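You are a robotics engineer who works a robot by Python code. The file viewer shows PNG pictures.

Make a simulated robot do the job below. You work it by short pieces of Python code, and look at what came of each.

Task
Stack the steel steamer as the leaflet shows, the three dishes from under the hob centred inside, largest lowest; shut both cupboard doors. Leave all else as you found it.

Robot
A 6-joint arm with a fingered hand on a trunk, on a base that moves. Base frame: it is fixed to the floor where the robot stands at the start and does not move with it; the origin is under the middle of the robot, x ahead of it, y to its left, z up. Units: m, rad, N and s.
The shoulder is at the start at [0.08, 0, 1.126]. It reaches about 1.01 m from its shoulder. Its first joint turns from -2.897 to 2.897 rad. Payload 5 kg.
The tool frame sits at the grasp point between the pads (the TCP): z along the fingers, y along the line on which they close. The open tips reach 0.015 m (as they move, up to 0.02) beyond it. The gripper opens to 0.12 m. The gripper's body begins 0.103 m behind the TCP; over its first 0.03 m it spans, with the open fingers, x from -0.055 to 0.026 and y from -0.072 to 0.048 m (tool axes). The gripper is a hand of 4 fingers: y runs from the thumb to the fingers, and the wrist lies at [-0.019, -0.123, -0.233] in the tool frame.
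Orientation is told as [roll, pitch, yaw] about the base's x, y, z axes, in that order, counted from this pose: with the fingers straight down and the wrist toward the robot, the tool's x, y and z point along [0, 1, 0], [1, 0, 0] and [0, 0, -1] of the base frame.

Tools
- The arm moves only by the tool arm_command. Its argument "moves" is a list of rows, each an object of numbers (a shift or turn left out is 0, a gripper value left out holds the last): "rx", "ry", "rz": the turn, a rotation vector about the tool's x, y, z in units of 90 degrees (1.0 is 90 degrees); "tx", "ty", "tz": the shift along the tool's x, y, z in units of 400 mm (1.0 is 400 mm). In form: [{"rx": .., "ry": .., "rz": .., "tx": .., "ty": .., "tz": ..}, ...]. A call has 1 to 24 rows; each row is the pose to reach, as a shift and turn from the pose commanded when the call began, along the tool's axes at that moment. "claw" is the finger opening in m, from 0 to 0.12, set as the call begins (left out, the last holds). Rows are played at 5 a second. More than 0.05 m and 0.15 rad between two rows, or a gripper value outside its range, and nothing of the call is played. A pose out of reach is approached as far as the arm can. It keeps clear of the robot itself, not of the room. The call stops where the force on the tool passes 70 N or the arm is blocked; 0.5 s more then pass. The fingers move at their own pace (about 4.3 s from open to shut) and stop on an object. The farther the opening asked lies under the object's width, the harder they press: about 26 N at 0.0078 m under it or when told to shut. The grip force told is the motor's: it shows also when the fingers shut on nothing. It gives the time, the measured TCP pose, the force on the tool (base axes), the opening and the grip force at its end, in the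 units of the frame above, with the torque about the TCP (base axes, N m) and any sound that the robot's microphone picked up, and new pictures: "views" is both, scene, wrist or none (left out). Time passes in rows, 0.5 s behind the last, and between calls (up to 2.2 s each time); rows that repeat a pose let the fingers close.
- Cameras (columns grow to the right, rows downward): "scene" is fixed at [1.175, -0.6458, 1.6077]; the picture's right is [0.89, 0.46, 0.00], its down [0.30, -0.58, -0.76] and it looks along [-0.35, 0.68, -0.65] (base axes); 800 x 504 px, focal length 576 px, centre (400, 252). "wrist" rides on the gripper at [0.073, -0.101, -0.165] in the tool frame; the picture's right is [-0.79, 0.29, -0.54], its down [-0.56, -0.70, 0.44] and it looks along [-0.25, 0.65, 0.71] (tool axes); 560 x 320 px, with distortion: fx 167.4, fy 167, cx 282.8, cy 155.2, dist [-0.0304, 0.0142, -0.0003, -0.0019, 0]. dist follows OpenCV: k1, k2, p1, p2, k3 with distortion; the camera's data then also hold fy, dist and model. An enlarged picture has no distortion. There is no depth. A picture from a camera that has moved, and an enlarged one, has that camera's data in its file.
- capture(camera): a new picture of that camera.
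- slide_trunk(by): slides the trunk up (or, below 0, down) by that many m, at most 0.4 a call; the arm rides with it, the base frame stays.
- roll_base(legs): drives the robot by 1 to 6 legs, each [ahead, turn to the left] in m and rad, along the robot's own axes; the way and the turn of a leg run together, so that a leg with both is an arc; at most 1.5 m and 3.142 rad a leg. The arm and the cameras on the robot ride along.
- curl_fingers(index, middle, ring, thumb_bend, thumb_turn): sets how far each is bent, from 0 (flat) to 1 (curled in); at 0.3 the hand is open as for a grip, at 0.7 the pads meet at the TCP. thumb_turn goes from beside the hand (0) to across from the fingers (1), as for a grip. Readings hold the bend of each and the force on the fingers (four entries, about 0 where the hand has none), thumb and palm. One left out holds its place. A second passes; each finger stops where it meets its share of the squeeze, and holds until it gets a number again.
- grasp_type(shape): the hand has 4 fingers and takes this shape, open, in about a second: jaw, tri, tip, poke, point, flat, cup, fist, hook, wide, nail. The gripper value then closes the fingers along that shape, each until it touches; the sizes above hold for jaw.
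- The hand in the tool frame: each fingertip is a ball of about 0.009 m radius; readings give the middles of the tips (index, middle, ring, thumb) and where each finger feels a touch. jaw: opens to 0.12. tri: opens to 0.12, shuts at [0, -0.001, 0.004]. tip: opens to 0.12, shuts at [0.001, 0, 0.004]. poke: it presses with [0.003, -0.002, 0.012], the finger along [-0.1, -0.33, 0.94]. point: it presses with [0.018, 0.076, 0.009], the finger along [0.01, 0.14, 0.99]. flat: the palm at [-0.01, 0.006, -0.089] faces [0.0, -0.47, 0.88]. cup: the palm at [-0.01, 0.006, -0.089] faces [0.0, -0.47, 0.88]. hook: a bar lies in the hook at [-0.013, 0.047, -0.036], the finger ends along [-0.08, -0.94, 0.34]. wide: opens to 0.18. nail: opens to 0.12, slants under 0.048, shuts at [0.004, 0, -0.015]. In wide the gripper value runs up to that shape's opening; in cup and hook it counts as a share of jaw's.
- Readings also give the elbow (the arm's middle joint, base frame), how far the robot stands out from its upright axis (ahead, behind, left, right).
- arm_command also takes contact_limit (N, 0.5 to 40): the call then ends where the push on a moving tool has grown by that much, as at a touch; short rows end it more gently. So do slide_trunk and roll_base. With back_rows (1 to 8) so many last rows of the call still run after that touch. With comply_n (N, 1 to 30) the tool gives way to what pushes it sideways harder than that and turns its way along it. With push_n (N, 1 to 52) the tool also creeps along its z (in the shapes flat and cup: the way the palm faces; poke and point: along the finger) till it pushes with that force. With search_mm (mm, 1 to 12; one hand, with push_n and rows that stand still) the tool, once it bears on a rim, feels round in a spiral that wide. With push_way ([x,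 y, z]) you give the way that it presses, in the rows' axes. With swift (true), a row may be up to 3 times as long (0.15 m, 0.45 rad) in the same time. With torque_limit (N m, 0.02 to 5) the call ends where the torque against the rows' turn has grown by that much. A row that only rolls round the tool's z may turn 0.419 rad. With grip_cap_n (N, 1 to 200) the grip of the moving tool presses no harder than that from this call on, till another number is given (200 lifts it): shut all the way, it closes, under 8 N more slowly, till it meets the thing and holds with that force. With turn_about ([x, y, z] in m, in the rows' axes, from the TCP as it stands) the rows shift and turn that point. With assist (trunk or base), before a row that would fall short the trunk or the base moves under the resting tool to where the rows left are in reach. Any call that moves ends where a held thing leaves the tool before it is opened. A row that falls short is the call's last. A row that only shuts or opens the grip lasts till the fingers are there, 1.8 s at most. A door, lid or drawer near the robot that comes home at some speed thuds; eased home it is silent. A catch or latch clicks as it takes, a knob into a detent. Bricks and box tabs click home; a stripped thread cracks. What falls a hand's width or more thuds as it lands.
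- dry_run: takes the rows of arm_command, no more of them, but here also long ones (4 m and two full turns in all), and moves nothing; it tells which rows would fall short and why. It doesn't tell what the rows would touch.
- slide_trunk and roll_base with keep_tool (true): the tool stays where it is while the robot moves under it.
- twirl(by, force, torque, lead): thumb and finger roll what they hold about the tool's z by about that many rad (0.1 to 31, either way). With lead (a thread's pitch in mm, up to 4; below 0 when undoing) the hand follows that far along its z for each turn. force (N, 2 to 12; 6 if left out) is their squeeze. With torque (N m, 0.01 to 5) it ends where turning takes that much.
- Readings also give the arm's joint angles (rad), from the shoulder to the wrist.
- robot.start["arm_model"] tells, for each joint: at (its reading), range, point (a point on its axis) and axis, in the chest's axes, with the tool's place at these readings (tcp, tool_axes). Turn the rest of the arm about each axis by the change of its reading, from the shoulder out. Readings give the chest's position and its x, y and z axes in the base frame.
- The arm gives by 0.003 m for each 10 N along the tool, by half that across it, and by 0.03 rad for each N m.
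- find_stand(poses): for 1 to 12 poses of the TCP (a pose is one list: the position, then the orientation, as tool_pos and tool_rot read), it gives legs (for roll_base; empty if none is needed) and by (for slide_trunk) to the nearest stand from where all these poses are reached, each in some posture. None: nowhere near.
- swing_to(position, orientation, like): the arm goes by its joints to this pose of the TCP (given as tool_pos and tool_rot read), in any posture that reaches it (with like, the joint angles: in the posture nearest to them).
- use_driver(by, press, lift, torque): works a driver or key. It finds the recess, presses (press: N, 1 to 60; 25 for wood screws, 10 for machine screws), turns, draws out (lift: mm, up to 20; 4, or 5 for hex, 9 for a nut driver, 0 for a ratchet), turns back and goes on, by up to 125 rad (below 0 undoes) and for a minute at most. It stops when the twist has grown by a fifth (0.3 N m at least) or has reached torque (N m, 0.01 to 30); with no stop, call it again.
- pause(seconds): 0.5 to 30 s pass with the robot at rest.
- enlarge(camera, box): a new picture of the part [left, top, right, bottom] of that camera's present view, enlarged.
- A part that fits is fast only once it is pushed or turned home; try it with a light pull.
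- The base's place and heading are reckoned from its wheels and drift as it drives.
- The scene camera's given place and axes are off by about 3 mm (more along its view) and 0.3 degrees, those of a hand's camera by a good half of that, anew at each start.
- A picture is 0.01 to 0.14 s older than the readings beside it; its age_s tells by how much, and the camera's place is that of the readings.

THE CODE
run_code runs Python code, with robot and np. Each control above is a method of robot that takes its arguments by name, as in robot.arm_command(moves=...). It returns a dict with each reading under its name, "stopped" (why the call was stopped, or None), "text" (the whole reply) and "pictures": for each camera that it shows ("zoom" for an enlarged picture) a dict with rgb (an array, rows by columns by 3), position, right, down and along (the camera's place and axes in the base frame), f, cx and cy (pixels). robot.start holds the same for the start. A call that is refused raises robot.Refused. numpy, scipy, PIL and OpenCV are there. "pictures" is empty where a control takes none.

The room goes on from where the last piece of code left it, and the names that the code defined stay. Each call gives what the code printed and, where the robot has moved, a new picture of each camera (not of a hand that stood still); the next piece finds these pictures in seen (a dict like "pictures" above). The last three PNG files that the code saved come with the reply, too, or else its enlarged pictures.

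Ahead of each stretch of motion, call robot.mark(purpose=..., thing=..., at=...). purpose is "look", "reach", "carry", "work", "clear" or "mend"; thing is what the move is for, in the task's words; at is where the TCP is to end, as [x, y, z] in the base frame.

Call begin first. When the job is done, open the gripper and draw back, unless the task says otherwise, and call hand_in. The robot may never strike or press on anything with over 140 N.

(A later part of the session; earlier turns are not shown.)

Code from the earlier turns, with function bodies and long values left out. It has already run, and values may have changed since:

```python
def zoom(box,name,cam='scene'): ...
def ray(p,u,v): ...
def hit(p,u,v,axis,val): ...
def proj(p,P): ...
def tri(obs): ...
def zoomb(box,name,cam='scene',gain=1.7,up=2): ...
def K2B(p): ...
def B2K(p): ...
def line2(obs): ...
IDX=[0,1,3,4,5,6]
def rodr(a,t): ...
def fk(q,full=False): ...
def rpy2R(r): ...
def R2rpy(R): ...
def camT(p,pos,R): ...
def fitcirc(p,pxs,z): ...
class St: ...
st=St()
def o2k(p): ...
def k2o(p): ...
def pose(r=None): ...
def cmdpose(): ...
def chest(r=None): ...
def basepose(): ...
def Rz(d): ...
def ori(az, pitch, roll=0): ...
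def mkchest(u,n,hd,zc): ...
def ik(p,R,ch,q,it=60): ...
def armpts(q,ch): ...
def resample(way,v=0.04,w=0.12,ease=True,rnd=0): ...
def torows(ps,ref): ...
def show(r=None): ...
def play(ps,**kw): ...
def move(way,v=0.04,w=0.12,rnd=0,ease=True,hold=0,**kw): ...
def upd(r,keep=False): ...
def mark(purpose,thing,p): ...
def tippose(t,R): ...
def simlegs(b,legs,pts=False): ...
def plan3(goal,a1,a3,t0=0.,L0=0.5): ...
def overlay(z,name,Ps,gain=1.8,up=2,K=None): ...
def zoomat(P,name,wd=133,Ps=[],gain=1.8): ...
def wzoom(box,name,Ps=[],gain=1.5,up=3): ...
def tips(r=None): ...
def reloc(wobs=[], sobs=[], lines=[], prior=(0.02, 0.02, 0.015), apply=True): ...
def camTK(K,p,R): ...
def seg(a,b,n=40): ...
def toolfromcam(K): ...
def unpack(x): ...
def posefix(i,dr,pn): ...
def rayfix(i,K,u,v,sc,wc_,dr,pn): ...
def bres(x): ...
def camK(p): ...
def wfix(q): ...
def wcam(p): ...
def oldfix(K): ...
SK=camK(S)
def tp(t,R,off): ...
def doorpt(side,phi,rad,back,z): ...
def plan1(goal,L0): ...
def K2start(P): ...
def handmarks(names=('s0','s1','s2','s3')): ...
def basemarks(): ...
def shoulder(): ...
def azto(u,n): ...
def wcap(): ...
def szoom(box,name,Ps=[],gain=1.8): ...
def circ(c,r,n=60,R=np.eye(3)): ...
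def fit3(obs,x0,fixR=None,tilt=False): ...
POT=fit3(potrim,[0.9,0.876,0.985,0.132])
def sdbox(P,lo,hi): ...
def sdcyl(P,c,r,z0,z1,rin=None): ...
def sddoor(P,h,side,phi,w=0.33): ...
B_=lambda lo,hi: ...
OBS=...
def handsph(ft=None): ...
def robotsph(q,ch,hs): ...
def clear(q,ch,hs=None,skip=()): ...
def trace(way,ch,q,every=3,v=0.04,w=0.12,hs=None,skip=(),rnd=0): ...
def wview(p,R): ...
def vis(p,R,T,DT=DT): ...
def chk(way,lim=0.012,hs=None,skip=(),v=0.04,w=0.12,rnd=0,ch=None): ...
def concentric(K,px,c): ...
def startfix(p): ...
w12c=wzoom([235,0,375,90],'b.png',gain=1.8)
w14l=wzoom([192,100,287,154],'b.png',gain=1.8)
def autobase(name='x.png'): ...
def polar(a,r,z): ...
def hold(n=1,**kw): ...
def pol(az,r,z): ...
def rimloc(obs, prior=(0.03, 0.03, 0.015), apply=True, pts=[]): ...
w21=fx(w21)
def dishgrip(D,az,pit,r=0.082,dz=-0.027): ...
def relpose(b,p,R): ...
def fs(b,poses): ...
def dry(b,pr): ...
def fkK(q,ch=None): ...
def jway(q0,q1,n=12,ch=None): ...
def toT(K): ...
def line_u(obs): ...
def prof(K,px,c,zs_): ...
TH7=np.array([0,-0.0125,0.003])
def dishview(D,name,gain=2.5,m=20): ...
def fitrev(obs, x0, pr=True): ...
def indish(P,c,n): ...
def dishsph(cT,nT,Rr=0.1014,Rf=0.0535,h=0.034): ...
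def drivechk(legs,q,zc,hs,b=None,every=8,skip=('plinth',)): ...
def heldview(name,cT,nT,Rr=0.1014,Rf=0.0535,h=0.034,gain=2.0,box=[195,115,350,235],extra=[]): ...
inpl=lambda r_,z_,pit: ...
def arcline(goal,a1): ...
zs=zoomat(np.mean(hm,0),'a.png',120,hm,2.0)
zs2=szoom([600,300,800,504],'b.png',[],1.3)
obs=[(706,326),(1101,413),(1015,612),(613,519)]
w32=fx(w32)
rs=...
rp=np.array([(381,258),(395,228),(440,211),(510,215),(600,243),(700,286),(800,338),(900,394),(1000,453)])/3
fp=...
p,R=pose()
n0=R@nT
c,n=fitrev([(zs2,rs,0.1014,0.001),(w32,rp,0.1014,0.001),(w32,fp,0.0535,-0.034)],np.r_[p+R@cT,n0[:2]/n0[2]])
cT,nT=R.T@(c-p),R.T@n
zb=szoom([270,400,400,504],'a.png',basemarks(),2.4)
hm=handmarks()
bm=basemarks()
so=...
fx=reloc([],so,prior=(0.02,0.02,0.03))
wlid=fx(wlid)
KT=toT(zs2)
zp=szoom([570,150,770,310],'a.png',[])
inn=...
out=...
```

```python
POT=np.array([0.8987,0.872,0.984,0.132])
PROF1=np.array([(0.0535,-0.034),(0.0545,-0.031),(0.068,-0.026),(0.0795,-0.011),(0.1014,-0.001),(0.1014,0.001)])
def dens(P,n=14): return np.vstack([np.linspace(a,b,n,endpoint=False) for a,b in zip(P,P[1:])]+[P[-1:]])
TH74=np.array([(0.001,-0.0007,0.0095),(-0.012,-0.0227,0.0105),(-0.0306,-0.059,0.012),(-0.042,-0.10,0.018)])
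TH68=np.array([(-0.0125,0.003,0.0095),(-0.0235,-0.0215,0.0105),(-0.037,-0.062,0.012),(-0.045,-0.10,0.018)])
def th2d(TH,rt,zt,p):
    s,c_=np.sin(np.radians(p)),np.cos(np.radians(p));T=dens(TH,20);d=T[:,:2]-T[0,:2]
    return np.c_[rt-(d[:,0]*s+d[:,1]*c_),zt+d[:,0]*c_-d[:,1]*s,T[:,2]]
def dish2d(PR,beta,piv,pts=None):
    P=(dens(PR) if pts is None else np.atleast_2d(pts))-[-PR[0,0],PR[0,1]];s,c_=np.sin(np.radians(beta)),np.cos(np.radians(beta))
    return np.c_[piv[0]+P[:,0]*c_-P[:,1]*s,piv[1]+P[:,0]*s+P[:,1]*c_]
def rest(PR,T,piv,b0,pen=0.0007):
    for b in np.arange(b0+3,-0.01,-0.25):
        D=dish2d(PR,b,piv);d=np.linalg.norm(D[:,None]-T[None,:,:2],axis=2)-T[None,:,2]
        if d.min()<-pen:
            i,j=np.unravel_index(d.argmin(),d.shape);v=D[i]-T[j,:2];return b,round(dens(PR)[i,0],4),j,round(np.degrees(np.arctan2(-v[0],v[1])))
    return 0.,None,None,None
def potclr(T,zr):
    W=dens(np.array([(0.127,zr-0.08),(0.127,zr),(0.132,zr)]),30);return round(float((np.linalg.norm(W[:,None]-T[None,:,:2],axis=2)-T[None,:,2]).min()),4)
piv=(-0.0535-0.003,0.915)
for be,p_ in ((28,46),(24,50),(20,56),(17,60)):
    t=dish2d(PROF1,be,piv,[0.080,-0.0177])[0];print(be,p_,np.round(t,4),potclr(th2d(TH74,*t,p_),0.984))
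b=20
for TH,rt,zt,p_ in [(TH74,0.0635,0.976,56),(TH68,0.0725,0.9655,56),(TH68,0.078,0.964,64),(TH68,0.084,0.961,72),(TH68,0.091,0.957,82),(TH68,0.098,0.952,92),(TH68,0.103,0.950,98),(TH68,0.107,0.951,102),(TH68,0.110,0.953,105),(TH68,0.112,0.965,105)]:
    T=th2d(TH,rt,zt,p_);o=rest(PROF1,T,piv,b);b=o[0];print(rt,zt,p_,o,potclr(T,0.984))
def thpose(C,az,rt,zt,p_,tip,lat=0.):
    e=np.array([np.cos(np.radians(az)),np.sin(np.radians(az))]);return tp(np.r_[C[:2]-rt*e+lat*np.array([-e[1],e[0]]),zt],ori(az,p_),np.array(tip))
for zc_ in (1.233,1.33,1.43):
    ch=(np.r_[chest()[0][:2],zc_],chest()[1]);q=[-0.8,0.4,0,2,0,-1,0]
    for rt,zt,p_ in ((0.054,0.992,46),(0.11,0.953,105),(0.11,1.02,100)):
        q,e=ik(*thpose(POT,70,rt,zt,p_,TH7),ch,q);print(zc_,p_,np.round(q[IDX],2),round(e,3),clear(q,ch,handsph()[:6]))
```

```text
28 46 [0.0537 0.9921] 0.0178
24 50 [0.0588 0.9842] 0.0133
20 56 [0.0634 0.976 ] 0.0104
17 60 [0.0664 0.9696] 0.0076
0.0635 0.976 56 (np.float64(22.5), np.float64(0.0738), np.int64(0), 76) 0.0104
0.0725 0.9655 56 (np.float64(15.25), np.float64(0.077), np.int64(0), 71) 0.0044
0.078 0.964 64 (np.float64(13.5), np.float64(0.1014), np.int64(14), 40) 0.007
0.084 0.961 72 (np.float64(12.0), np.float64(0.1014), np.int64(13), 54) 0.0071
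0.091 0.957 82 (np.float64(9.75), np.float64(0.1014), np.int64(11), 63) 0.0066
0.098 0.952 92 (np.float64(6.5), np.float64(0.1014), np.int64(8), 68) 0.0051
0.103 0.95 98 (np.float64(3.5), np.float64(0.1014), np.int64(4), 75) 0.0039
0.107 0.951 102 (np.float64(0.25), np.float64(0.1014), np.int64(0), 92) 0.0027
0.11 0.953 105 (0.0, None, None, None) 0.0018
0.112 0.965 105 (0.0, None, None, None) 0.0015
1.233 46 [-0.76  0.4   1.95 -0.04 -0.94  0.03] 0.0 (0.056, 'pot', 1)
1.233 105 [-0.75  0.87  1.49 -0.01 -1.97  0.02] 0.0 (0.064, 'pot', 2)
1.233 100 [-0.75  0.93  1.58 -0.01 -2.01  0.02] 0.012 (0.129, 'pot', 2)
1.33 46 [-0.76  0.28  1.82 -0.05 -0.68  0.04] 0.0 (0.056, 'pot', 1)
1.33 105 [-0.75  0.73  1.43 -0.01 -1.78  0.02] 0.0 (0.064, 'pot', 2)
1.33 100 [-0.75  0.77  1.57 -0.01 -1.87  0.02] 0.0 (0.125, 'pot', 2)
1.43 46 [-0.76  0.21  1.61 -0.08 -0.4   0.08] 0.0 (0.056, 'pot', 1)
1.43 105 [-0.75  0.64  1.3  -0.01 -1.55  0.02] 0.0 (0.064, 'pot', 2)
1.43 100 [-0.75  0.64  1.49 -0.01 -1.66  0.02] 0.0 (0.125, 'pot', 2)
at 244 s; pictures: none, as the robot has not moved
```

```python
r=upd(robot.slide_trunk(by=0.16,keep_tool=True))
assert r['finger forces'][4]>12
AZP=69.;sh=shoulder()
def dishpose(C,az,p_,zf,cT,nT,Rf,h,delta=0.003):
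    # hand pose that puts the low edge of the foot at height zf so that the dish, once tipped level, is centred on C (+delta)
    R=ori(az,p_);n=R@nT;e=np.r_[n[:2],0]/np.hypot(*n[:2]);dn=e*n[2]-np.array([0,0,np.hypot(*n[:2])])
    pv=R@cT-h*n+Rf*dn;return np.r_[C[:2],zf]+(Rf+delta)*e-pv,R
pL,RL=dishpose(POT,AZP,46,0.915,cT,nT,0.0535,0.034);print(pL,np.degrees(np.arctan2((RL@nT)[1],(RL@nT)[0])))
eP=np.array([np.cos(np.radians(AZP)),np.sin(np.radians(AZP)),0])
hsL=np.r_[handsph(),dishsph(cT,nT)]
def ringsd(P,C,z0,z1,ri=0.127,ro=0.132):
    rr=np.linalg.norm(P[:,:2]-C[:2],axis=1);dr=np.maximum(np.maximum(ri-rr,rr-ro),0);dz=np.maximum(np.maximum(z0-P[:,2],P[:,2]-z1),0);return np.hypot(dr,dz)
OBS['potsolid']=OBS.pop('pot');POTS=OBS.pop('potsolid')
OBS['pot']=lambda P:ringsd(P,POT,0.875,0.984);OBS['poth']=B_([0.85,0.70,0.945],[0.95,0.745,0.972])
way=[(pol(42,0.585,1.10),ori(40,46)),(pol(58,0.62,1.10),ori(56,46)),(pL-0.03*eP+[0,0,0.105],RL),(pL-0.012*eP+[0,0,0.06],RL),(pL-0.003*eP+[0,0,0.02],RL)]
q=trace([cmdpose()]+way,chest(),st.r['joint angles'],3,v=0.03,hs=hsL,rnd=1.0)
chk(way,hs=hsL,lim=0.008,v=0.03,rnd=1.0)
r=move(way,v=0.03,rnd=1.0)
p,R=pose();zs=szoom([520,110,760,300],'a.png',np.r_[dishsph(cT,nT)[:,:3]@R.T+p,handmarks()],1.5)
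w33=heldview('b.png',cT,nT,gain=1.6,box=[120,100,380,300],extra=circ(POT[:3],0.127))
```

```text
t 247.0 stop None TCP [1.1757 0.4252 1.1007] z [ 0.6185  0.3211 -0.7172] y [0.638  0.3277 0.6969]
 F [ 0.   0.1 -3.6] T [-0.12  0.23 -0.01] gap 0.0125 grip 26.5 ff [18.2, 7.0, 0.6, 0.1, 26.4, 0.0] bend [0.65, 0.65, 0.61, 0.74, 1.0]
 q [0.03, 0.021, 0.0, 2.272, 0.016, -0.88, -0.01] chest z 1.3917 base [0.5995 0.1063 0.4925]
  | touch: [[0.0069, 0.0127, -0.0003], [-0.0139, 0.012, 0.0005], [-0.0372, 0.0142, 0.0007], [0.001, 0.004, 0.0043]]
[0.8778 0.824  0.9911] 64.13462431070693
0 [1.176 0.425 1.101] q [ 0.03  0.02  2.27  0.01 -0.88 -0.01] e 0.0 wr [0.96 0.29 1.18] (0.224, 'column', 40)
3 [1.135 0.489 1.1  ] q [-0.11  0.02  2.27  0.   -0.88 -0.  ] e 0.0 wr [0.94 0.33 1.18] (0.208, 'column', 38)
6 [1.085 0.561 1.1  ] q [-0.26  0.04  2.25 -0.01 -0.88  0.01] e 0.0 wr [0.91 0.38 1.18] (0.155, 'pot', 43)
9 [1.031 0.629 1.1  ] q [-0.41  0.08  2.2  -0.01 -0.87  0.01] e 0.0 wr [0.89 0.42 1.18] (0.083, 'pot', 42)
12 [0.973 0.695 1.099] q [-0.55  0.13  2.14 -0.03 -0.85  0.02] e 0.0 wr [0.86 0.47 1.18] (0.042, 'pot', 57)
15 [0.91  0.755 1.097] q [-0.69  0.19  2.05 -0.08 -0.83  0.06] e 0.0 wr [0.82 0.52 1.18] (0.047, 'pot', 37)
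18 [0.871 0.806 1.07 ] q [-0.78  0.23  1.9  -0.1  -0.72  0.08] e 0.0 wr [0.8  0.56 1.15] (0.034, 'pot', 37)
21 [0.877 0.821 1.011] q [-0.77  0.22  1.73 -0.12 -0.54  0.11] e 0.0 wr [0.81 0.58 1.09] (0.013, 'pot', 36)
  min clearance (0.013, 'pot', 36, 21)
t 251.7 stop None TCP [0.8754 0.8211 1.0101] z [ 0.2497  0.6436 -0.7235] y [0.2577 0.676  0.6904]
 F [ 0.4  0.1 -4. ] T [-0.17  0.09  0.  ] gap 0.0124 grip 25.8 ff [17.8, 7.0, 0.7, 0.1, 25.7, 0.0] bend [0.65, 0.65, 0.61, 0.74, 1.0]
 q [-0.775, 0.218, 0.0, 1.733, -0.127, -0.545, 0.117] chest z 1.3914 base [0.5995 0.1063 0.4925]
  | touch: [[0.0069, 0.0121, -0.0003], [-0.0141, 0.0126, 0.0001], [-0.0371, 0.0139, 0.0014], [0.0, 0.0043, 0.0037]]
  | joints allow a turn about the tool's z of: [2.793, -2.967]
at 252 s; pictures: scene, wrist, a.png, b.png
```

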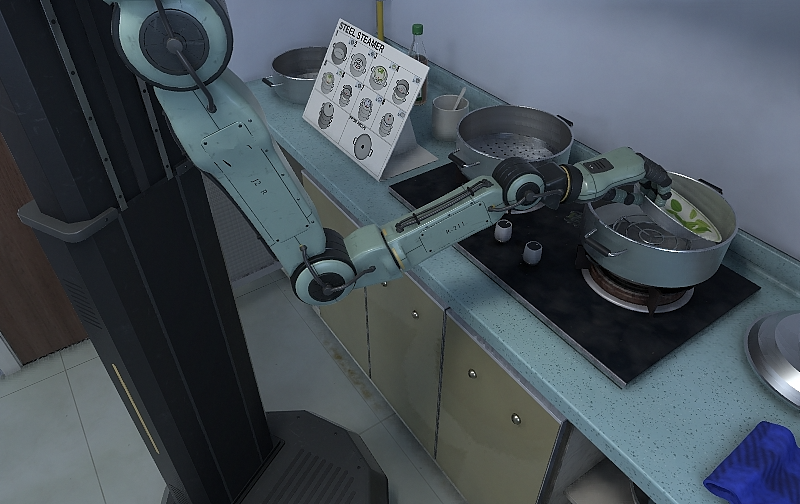

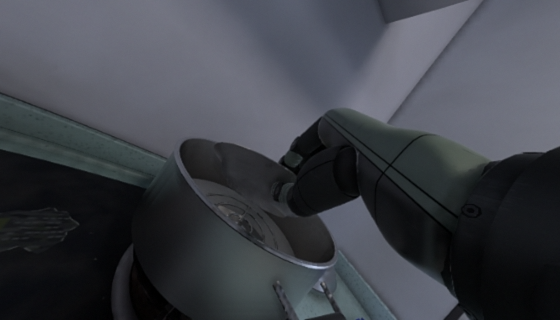

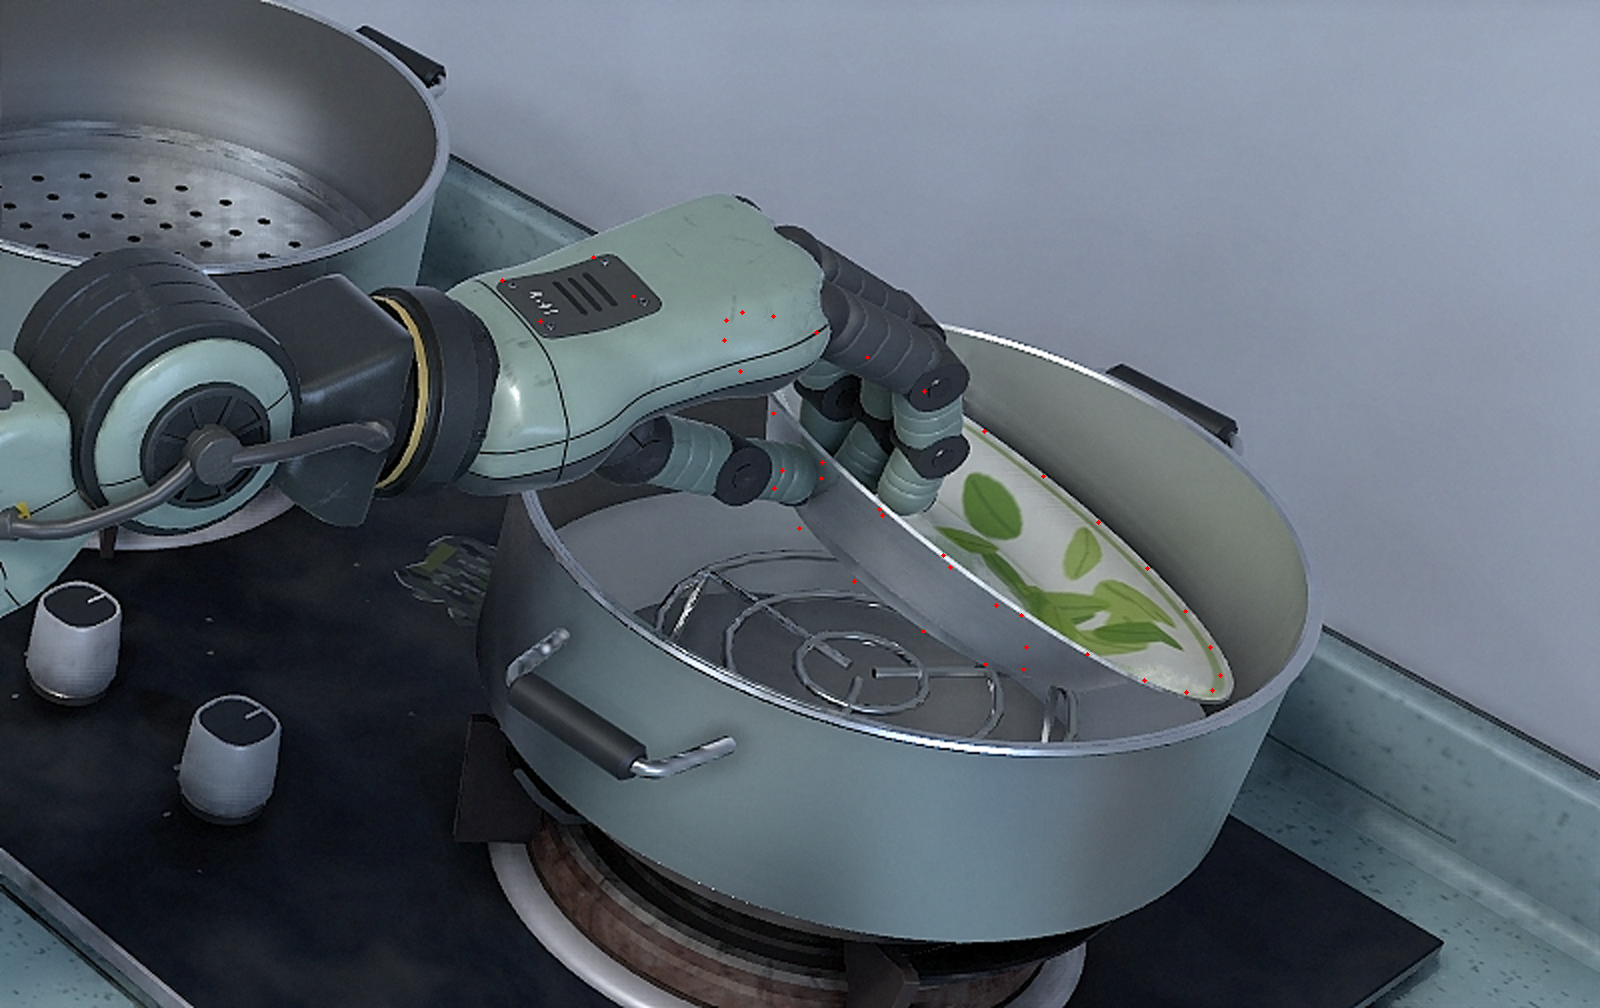

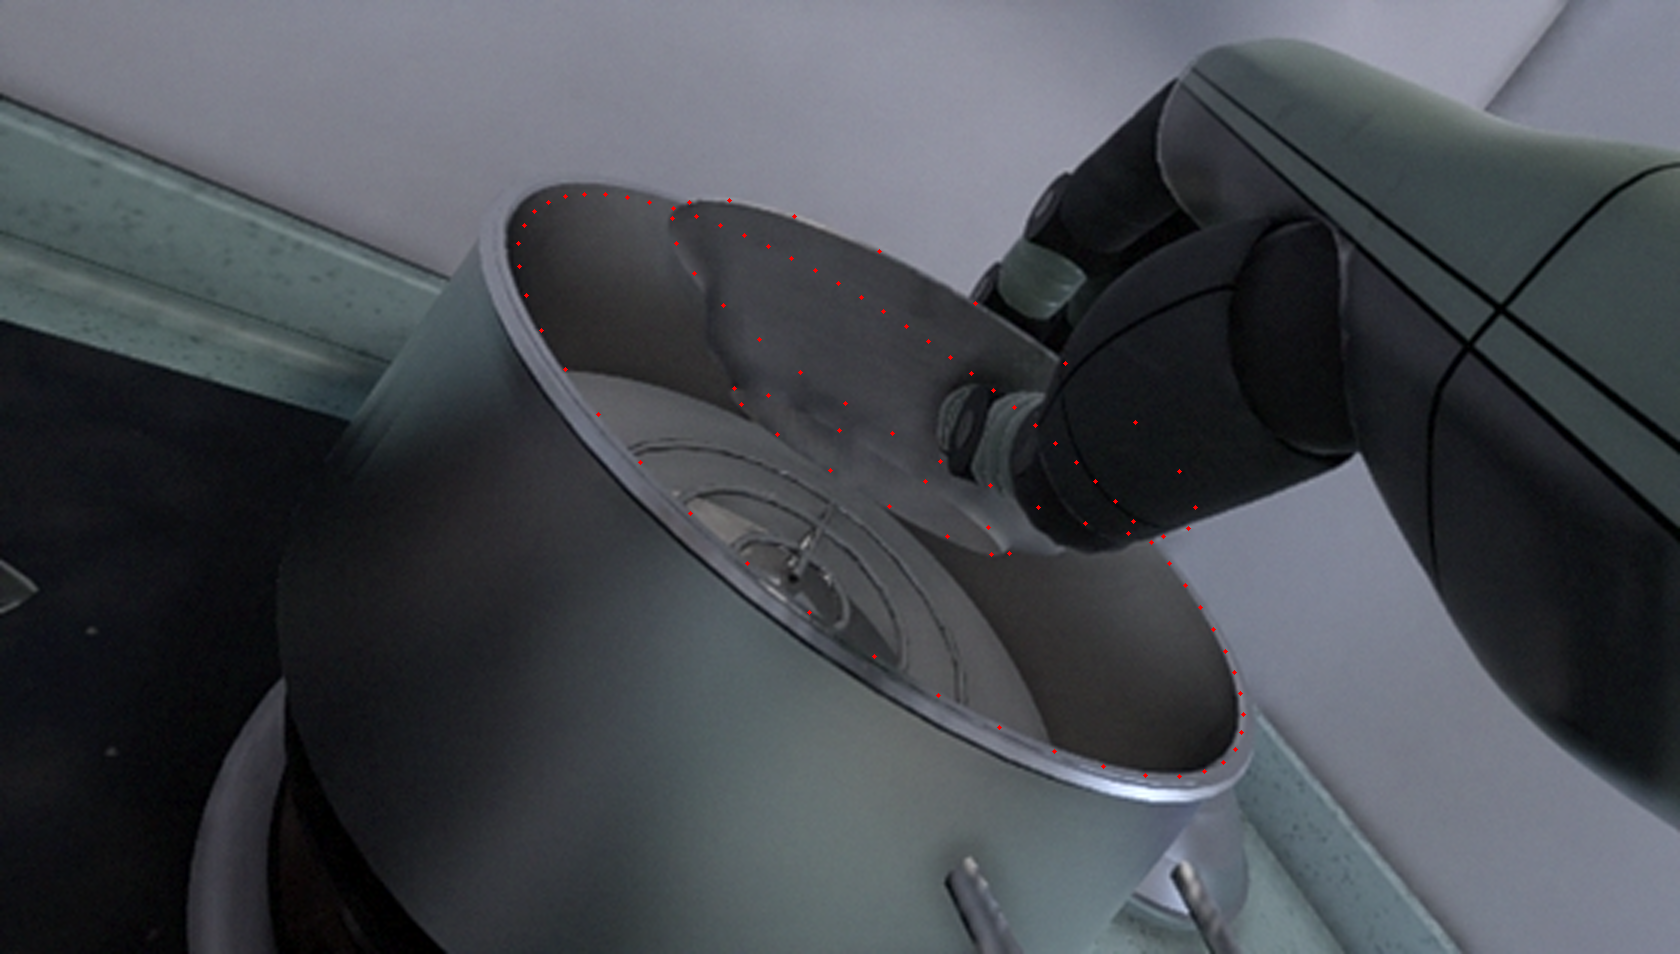

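```python
hm=handmarks();obs=[(512,286),(604,263),(644,302),(551,327)]
pin=np.array([(508,240),(520,205),(550,187),(600,184),(660,196),(515,290),(545,350),(600,425),(700,530),(800,612),(900,675),(1000,728),(1100,765),(1180,774),(1225,755),(1238,710),(1222,645),(1170,560)])/3
rimloc([(w33,pin,np.r_[POT[:3],0.127])],prior=(0.02,0.02,0.002),apply=False)
fx=reloc([],[(zs,*(np.array(o)/2),P) for o,P in zip(obs,hm)],prior=(0.02,0.02,0.002))
r=move([(pL+[0,0,0.006],RL),(pL-[0,0,0.006],RL)],v=0.004,ease=False,contact_limit=1.8)
p,R=pose();zs=szoom([520,110,760,300],'a.png',np.r_[dishsph(cT,nT)[:,:3]@R.T+p,handmarks()],1.5)
w33=heldview('b.png',cT,nT,gain=2,box=[160,120,350,280],extra=circ(POT[:3],0.127))
```

```text
rimloc [ 0.0029 -0.0006 -0.    ] sd [0.0005 0.0005 0.002 ] res [-0.5  0.5  1.4  1.9  2.2 -0.4 -0.4 -0.3  0.1  0.3 -0.1 -0.1  0.1  0.4
  0.7  0.4  1.2  2.   0.1 -0.  -0. ]
reloc [0.0042 0.0001 0.    ] sd [0.0011 0.0013 0.002 ] res [ 0.  -0.  -0.   0.1  0.  -0.  -0.   0.   0.  -0.  -0.   0.   0.2  0.
  0. ]
t 253.7 stop None TCP [0.876  0.8233 0.9835] z [ 0.2507  0.6471 -0.72  ] y [0.2572 0.6725 0.694 ]
 F [ 0.1 -1.  -3.2] T [-0.15  0.06  0.  ] gap 0.0121 grip 25.5 ff [15.8, 6.0, 0.6, 0.0, 22.6, 0.0] bend [0.66, 0.66, 0.61, 0.74, 1.0]
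 q [-0.784, 0.208, 0.0, 1.672, -0.164, -0.471, 0.155] chest z 1.3914 base [0.6037 0.1064 0.4925]
  | touch: [[0.0076, 0.0126, -0.0006], [-0.0141, 0.0113, 0.0009], [-0.0375, 0.0137, 0.0008], [-0.0004, 0.005, 0.0041]]
  | joints allow a turn about the tool's z of: [0.0, 0.0]
at 254 s; pictures: scene, wrist, a.png, b.png
```

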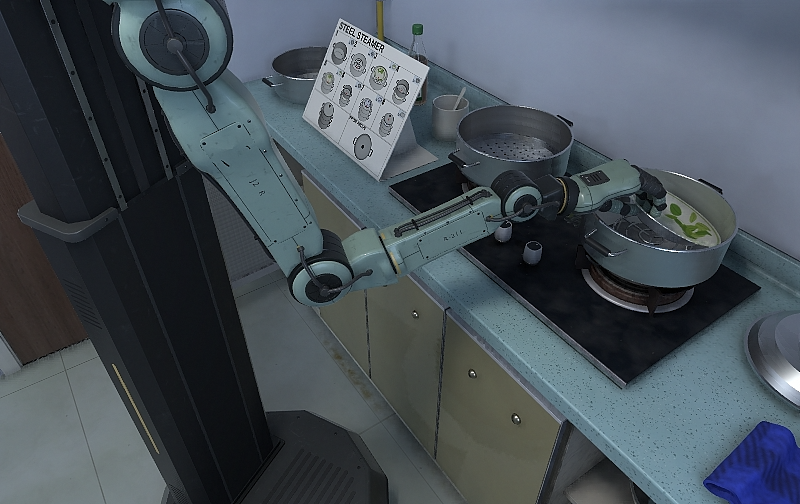

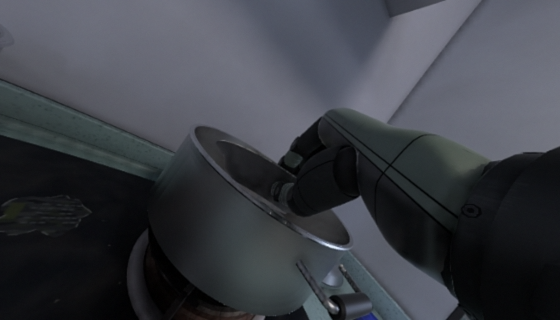

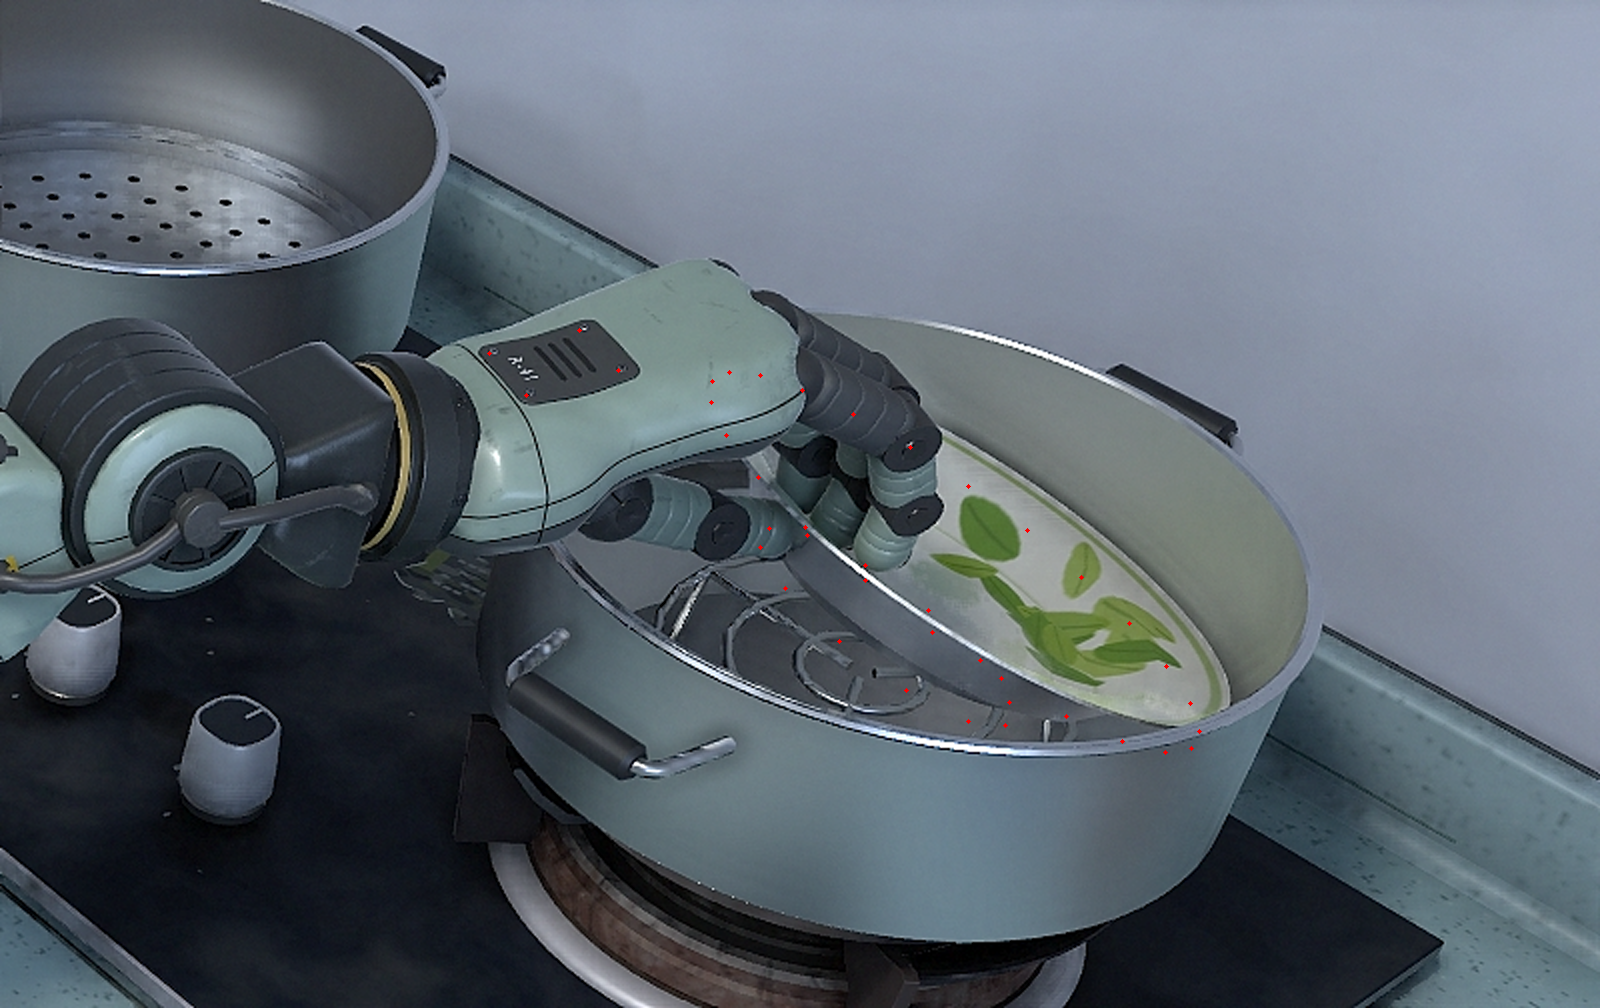

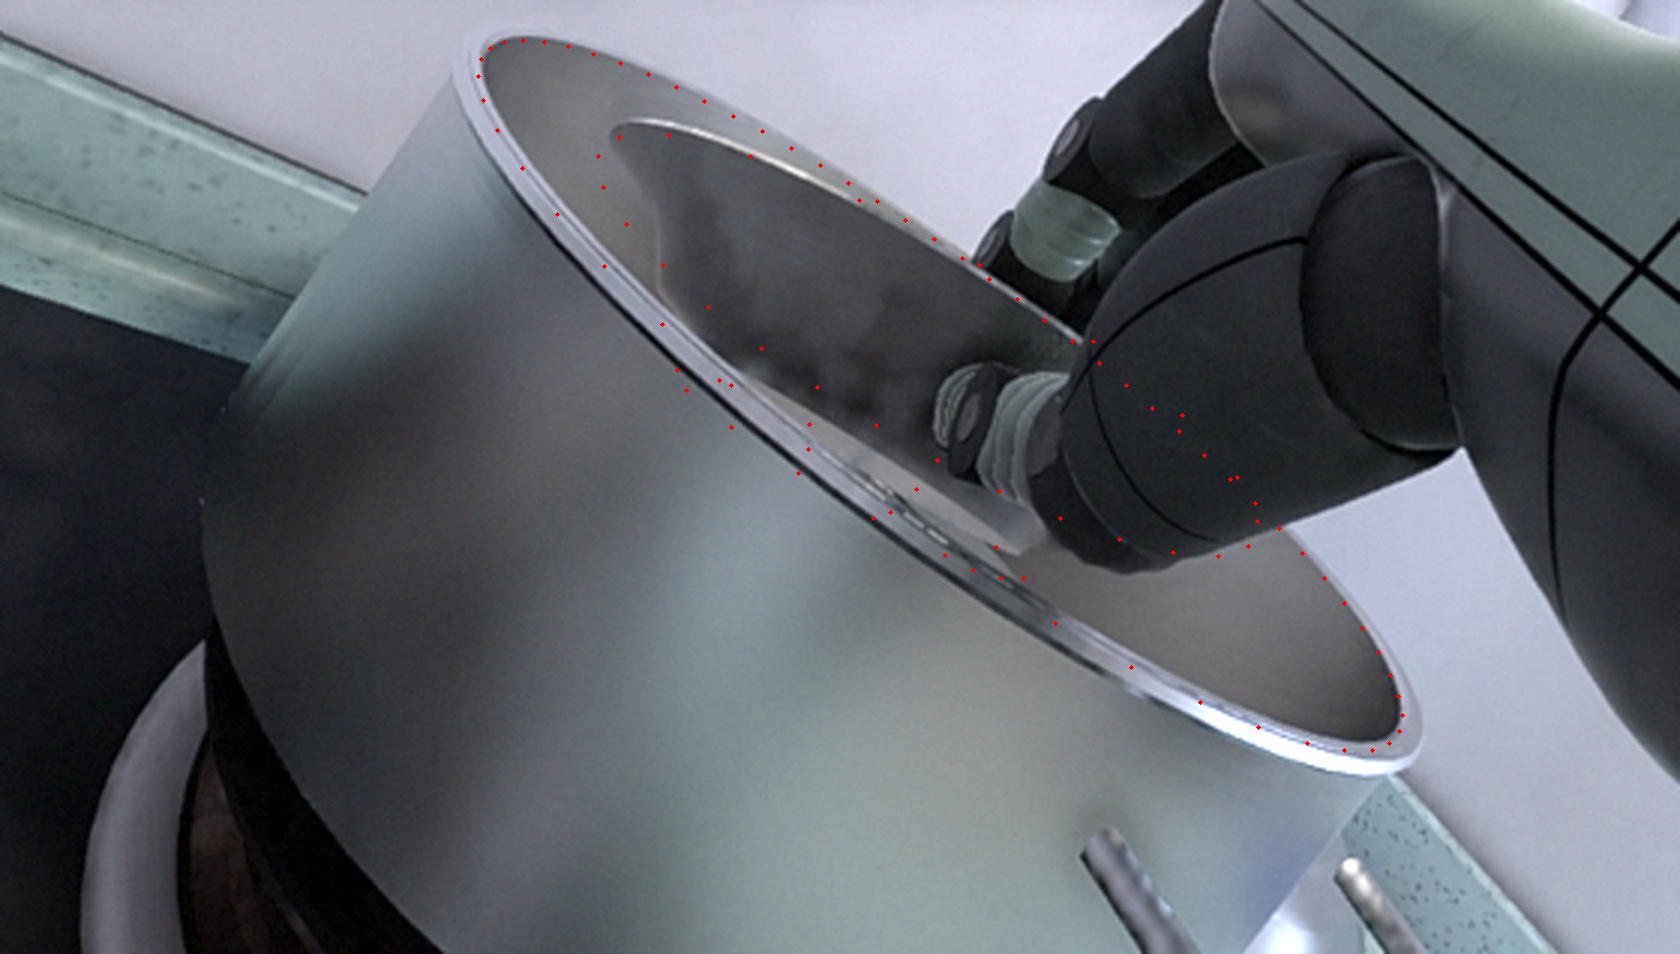

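```python
rs=np.array([(945,432),(1010,465),(1080,515),(1140,568),(1190,623),(1222,672),(1231,702),(1170,724),(1100,709),(1030,680),(960,640),(890,592),(830,543),(780,496),(750,462)])/2
rp=np.array([(610,140),(622,123),(660,120),(720,139),(800,173),(900,228),(1000,289),(1075,338)])/3
p,R=pose();n0=R@nT
c,n=fitrev([(zs,rs,0.1014,0.001),(w33,rp,0.1014,0.001)],np.r_[p+R@cT,n0[:2]/n0[2]*0.8])
def pivot(c,n,Rf,h):
    s=np.hypot(*n[:2]);e=np.r_[n[:2],0]/s;pv=c-h*n+Rf*(e*n[2]-[0,0,s]);return pv,pv-Rf*e
pv,cf=pivot(c,n,0.0535,0.034);lP=np.array([-eP[1],eP[0],0]);print(pv,cf[:2]-POT[:2],indish(tips(),c,n))
t=tips()[3];print('thumb r,lat,z',-(t-POT[:3])@eP,(t-POT[:3])@lP,t[2],st.r['fingertips'],pose()[0]-cmdpose()[0])
```

```text
centre [0.9088 0.9005 0.9666] tilt 23.5 toward 64 rms mm 0.6 sd [0.0003 0.0004 0.0003 0.0022 0.0016]
[0.9245 0.9324 0.9141] [0.0021 0.0124] [[ 0.0743 -0.0053]
 [ 0.0753 -0.0023]
 [ 0.0816  0.0027]
 [ 0.0839 -0.0187]]
thumb r,lat,z 0.05407237429399472 0.004946511380429519 0.9828702260569014 [[0.0069, 0.0157, 0.0042], [-0.0148, 0.0175, 0.0028], [-0.0367, 0.0213, 0.0013], [0.0012, -0.0008, 0.0001]] [-0.0018 -0.0007 -0.0016]
at 254 s; pictures: none, as the robot has not moved
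```

```python
tipT=np.array([0.001,-0.0008,0.0])
way=[thpose(POT,AZP,0.060,0.980,54,tipT,0.003),thpose(POT,AZP,0.066,0.9745,63,tipT,0.002)]
for rt,zt,p_ in ((0.060,0.9785,54),(0.067,0.973,63)): print(potclr(th2d(TH74,rt,zt,p_),0.984))
r=move(way,v=0.006,w=0.06)
zs=szoom([520,110,760,300],'c.png',circ(np.r_[POT[:2],0.913],0.0722),1.5)
t=tips()[3];print('thumb r,lat,z',-(t-POT[:3])@eP,(t-POT[:3])@lP,t[2],st.r['fingertips'])
```

```text
0.012
0.0131
t 255.4 stop None TCP [0.8719 0.8108 0.9763] z [ 0.1643  0.4258 -0.8897] y [0.3203 0.8301 0.4564]
 F [-0.8  0.7 -2.6] T [-0.04 -0.01 -0.03] gap 0.0126 grip 26.7 ff [12.5, 3.6, 0.8, 0.1, 16.4, 0.1] bend [0.68, 0.68, 0.61, 0.73, 1.0]
 q [-0.78, 0.295, 0.0, 1.726, -0.084, -0.902, 0.084] chest z 1.3914 base [0.6037 0.1064 0.4925]
  | touch: [[0.0064, 0.0093, 0.0018], [-0.0155, 0.0091, 0.001], [-0.0385, 0.0148, 0.0025], [0.0003, 0.0047, 0.0019]]
  | joints allow a turn about the tool's z of: [2.793, -2.967]
thumb r,lat,z 0.06815662326883876 0.002523160385662837 0.9746753024558484 [[0.0068, 0.0154, 0.0026], [-0.0146, 0.0158, 0.0019], [-0.0367, 0.0213, 0.0013], [-0.0006, -0.002, 0.0008]]
at 255 s; pictures: scene, wrist, c.png
```

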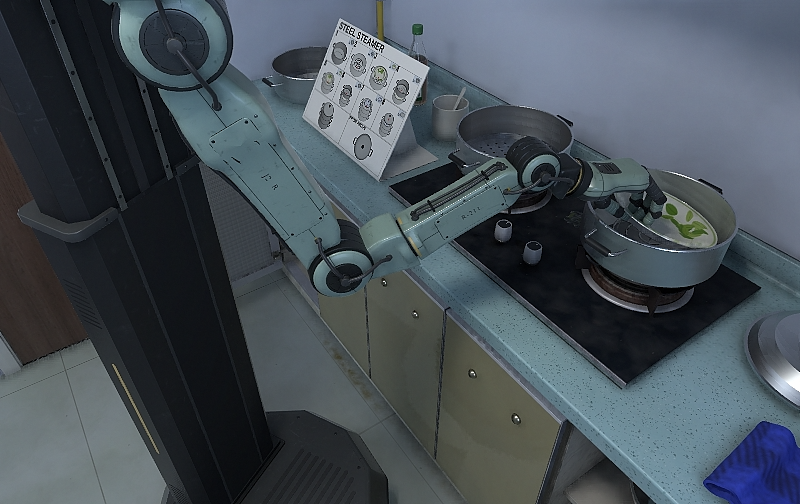

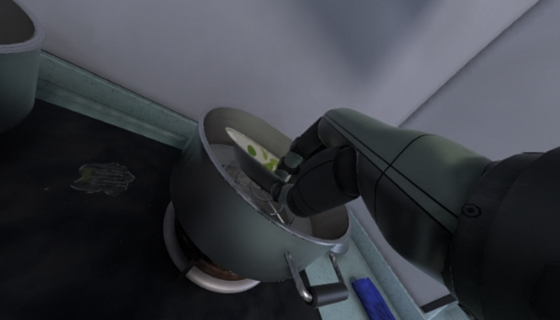

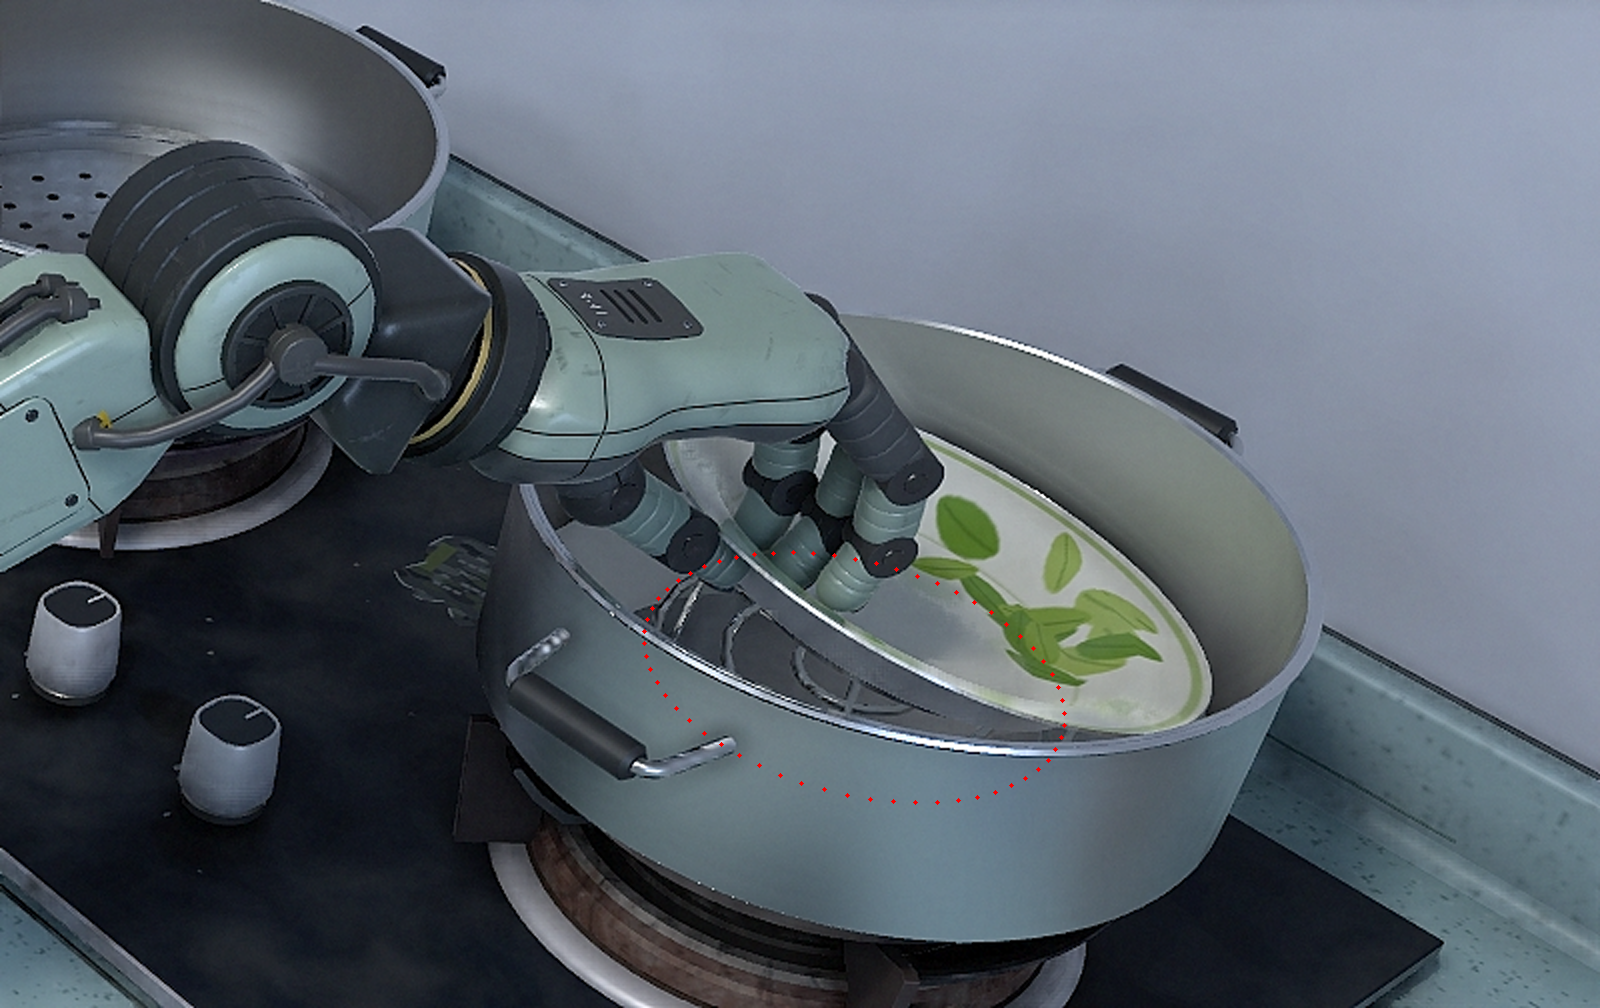

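```python
r=upd(robot.curl_fingers(index=0.05,middle=0.05,ring=0.05,thumb_bend=0.69),keep=True);print(r['fingertips'])
zs=szoom([520,110,760,300],'c.png',circ(np.r_[POT[:2],0.913],0.0722),1.5)
t=tips()[3];print('thumb r,lat,z',-(t-POT[:3])@eP,(t-POT[:3])@lP,t[2])
w34=wzoom([170,100,370,270],'b.png',circ(POT[:3],0.127),gain=2)
```

```text
t 256.7 stop None TCP [0.8724 0.8095 0.9754] z [ 0.1616  0.4202 -0.8929] y [0.3223 0.8327 0.4502]
 F [-0.9 -1.8 -1.1] T [-0.    0.02  0.04] gap 0.0376 grip 0.9 ff [0.0, 0.0, 0.0, 0.0, 1.8, 0.0] bend [0.37, 0.36, 0.3, 0.81, 1.0]
 q [-0.778, 0.297, 0.0, 1.726, -0.079, -0.913, 0.08] chest z 1.3924 base [0.6037 0.1064 0.4925]
  | mean force: [-0.28, -0.28, -1.09]
  | touch: [-, -, -, [0.0043, 0.0138, -0.0047]]
[[0.0071, 0.0579, 0.0048], [-0.0159, 0.0592, 0.0071], [-0.0378, 0.0699, 0.0003], [0.003, 0.0061, -0.0024]]
thumb r,lat,z 0.06338713583147346 0.005125777444798893 0.9802919709698392
at 258 s; pictures: scene, wrist, c.png, b.png
```

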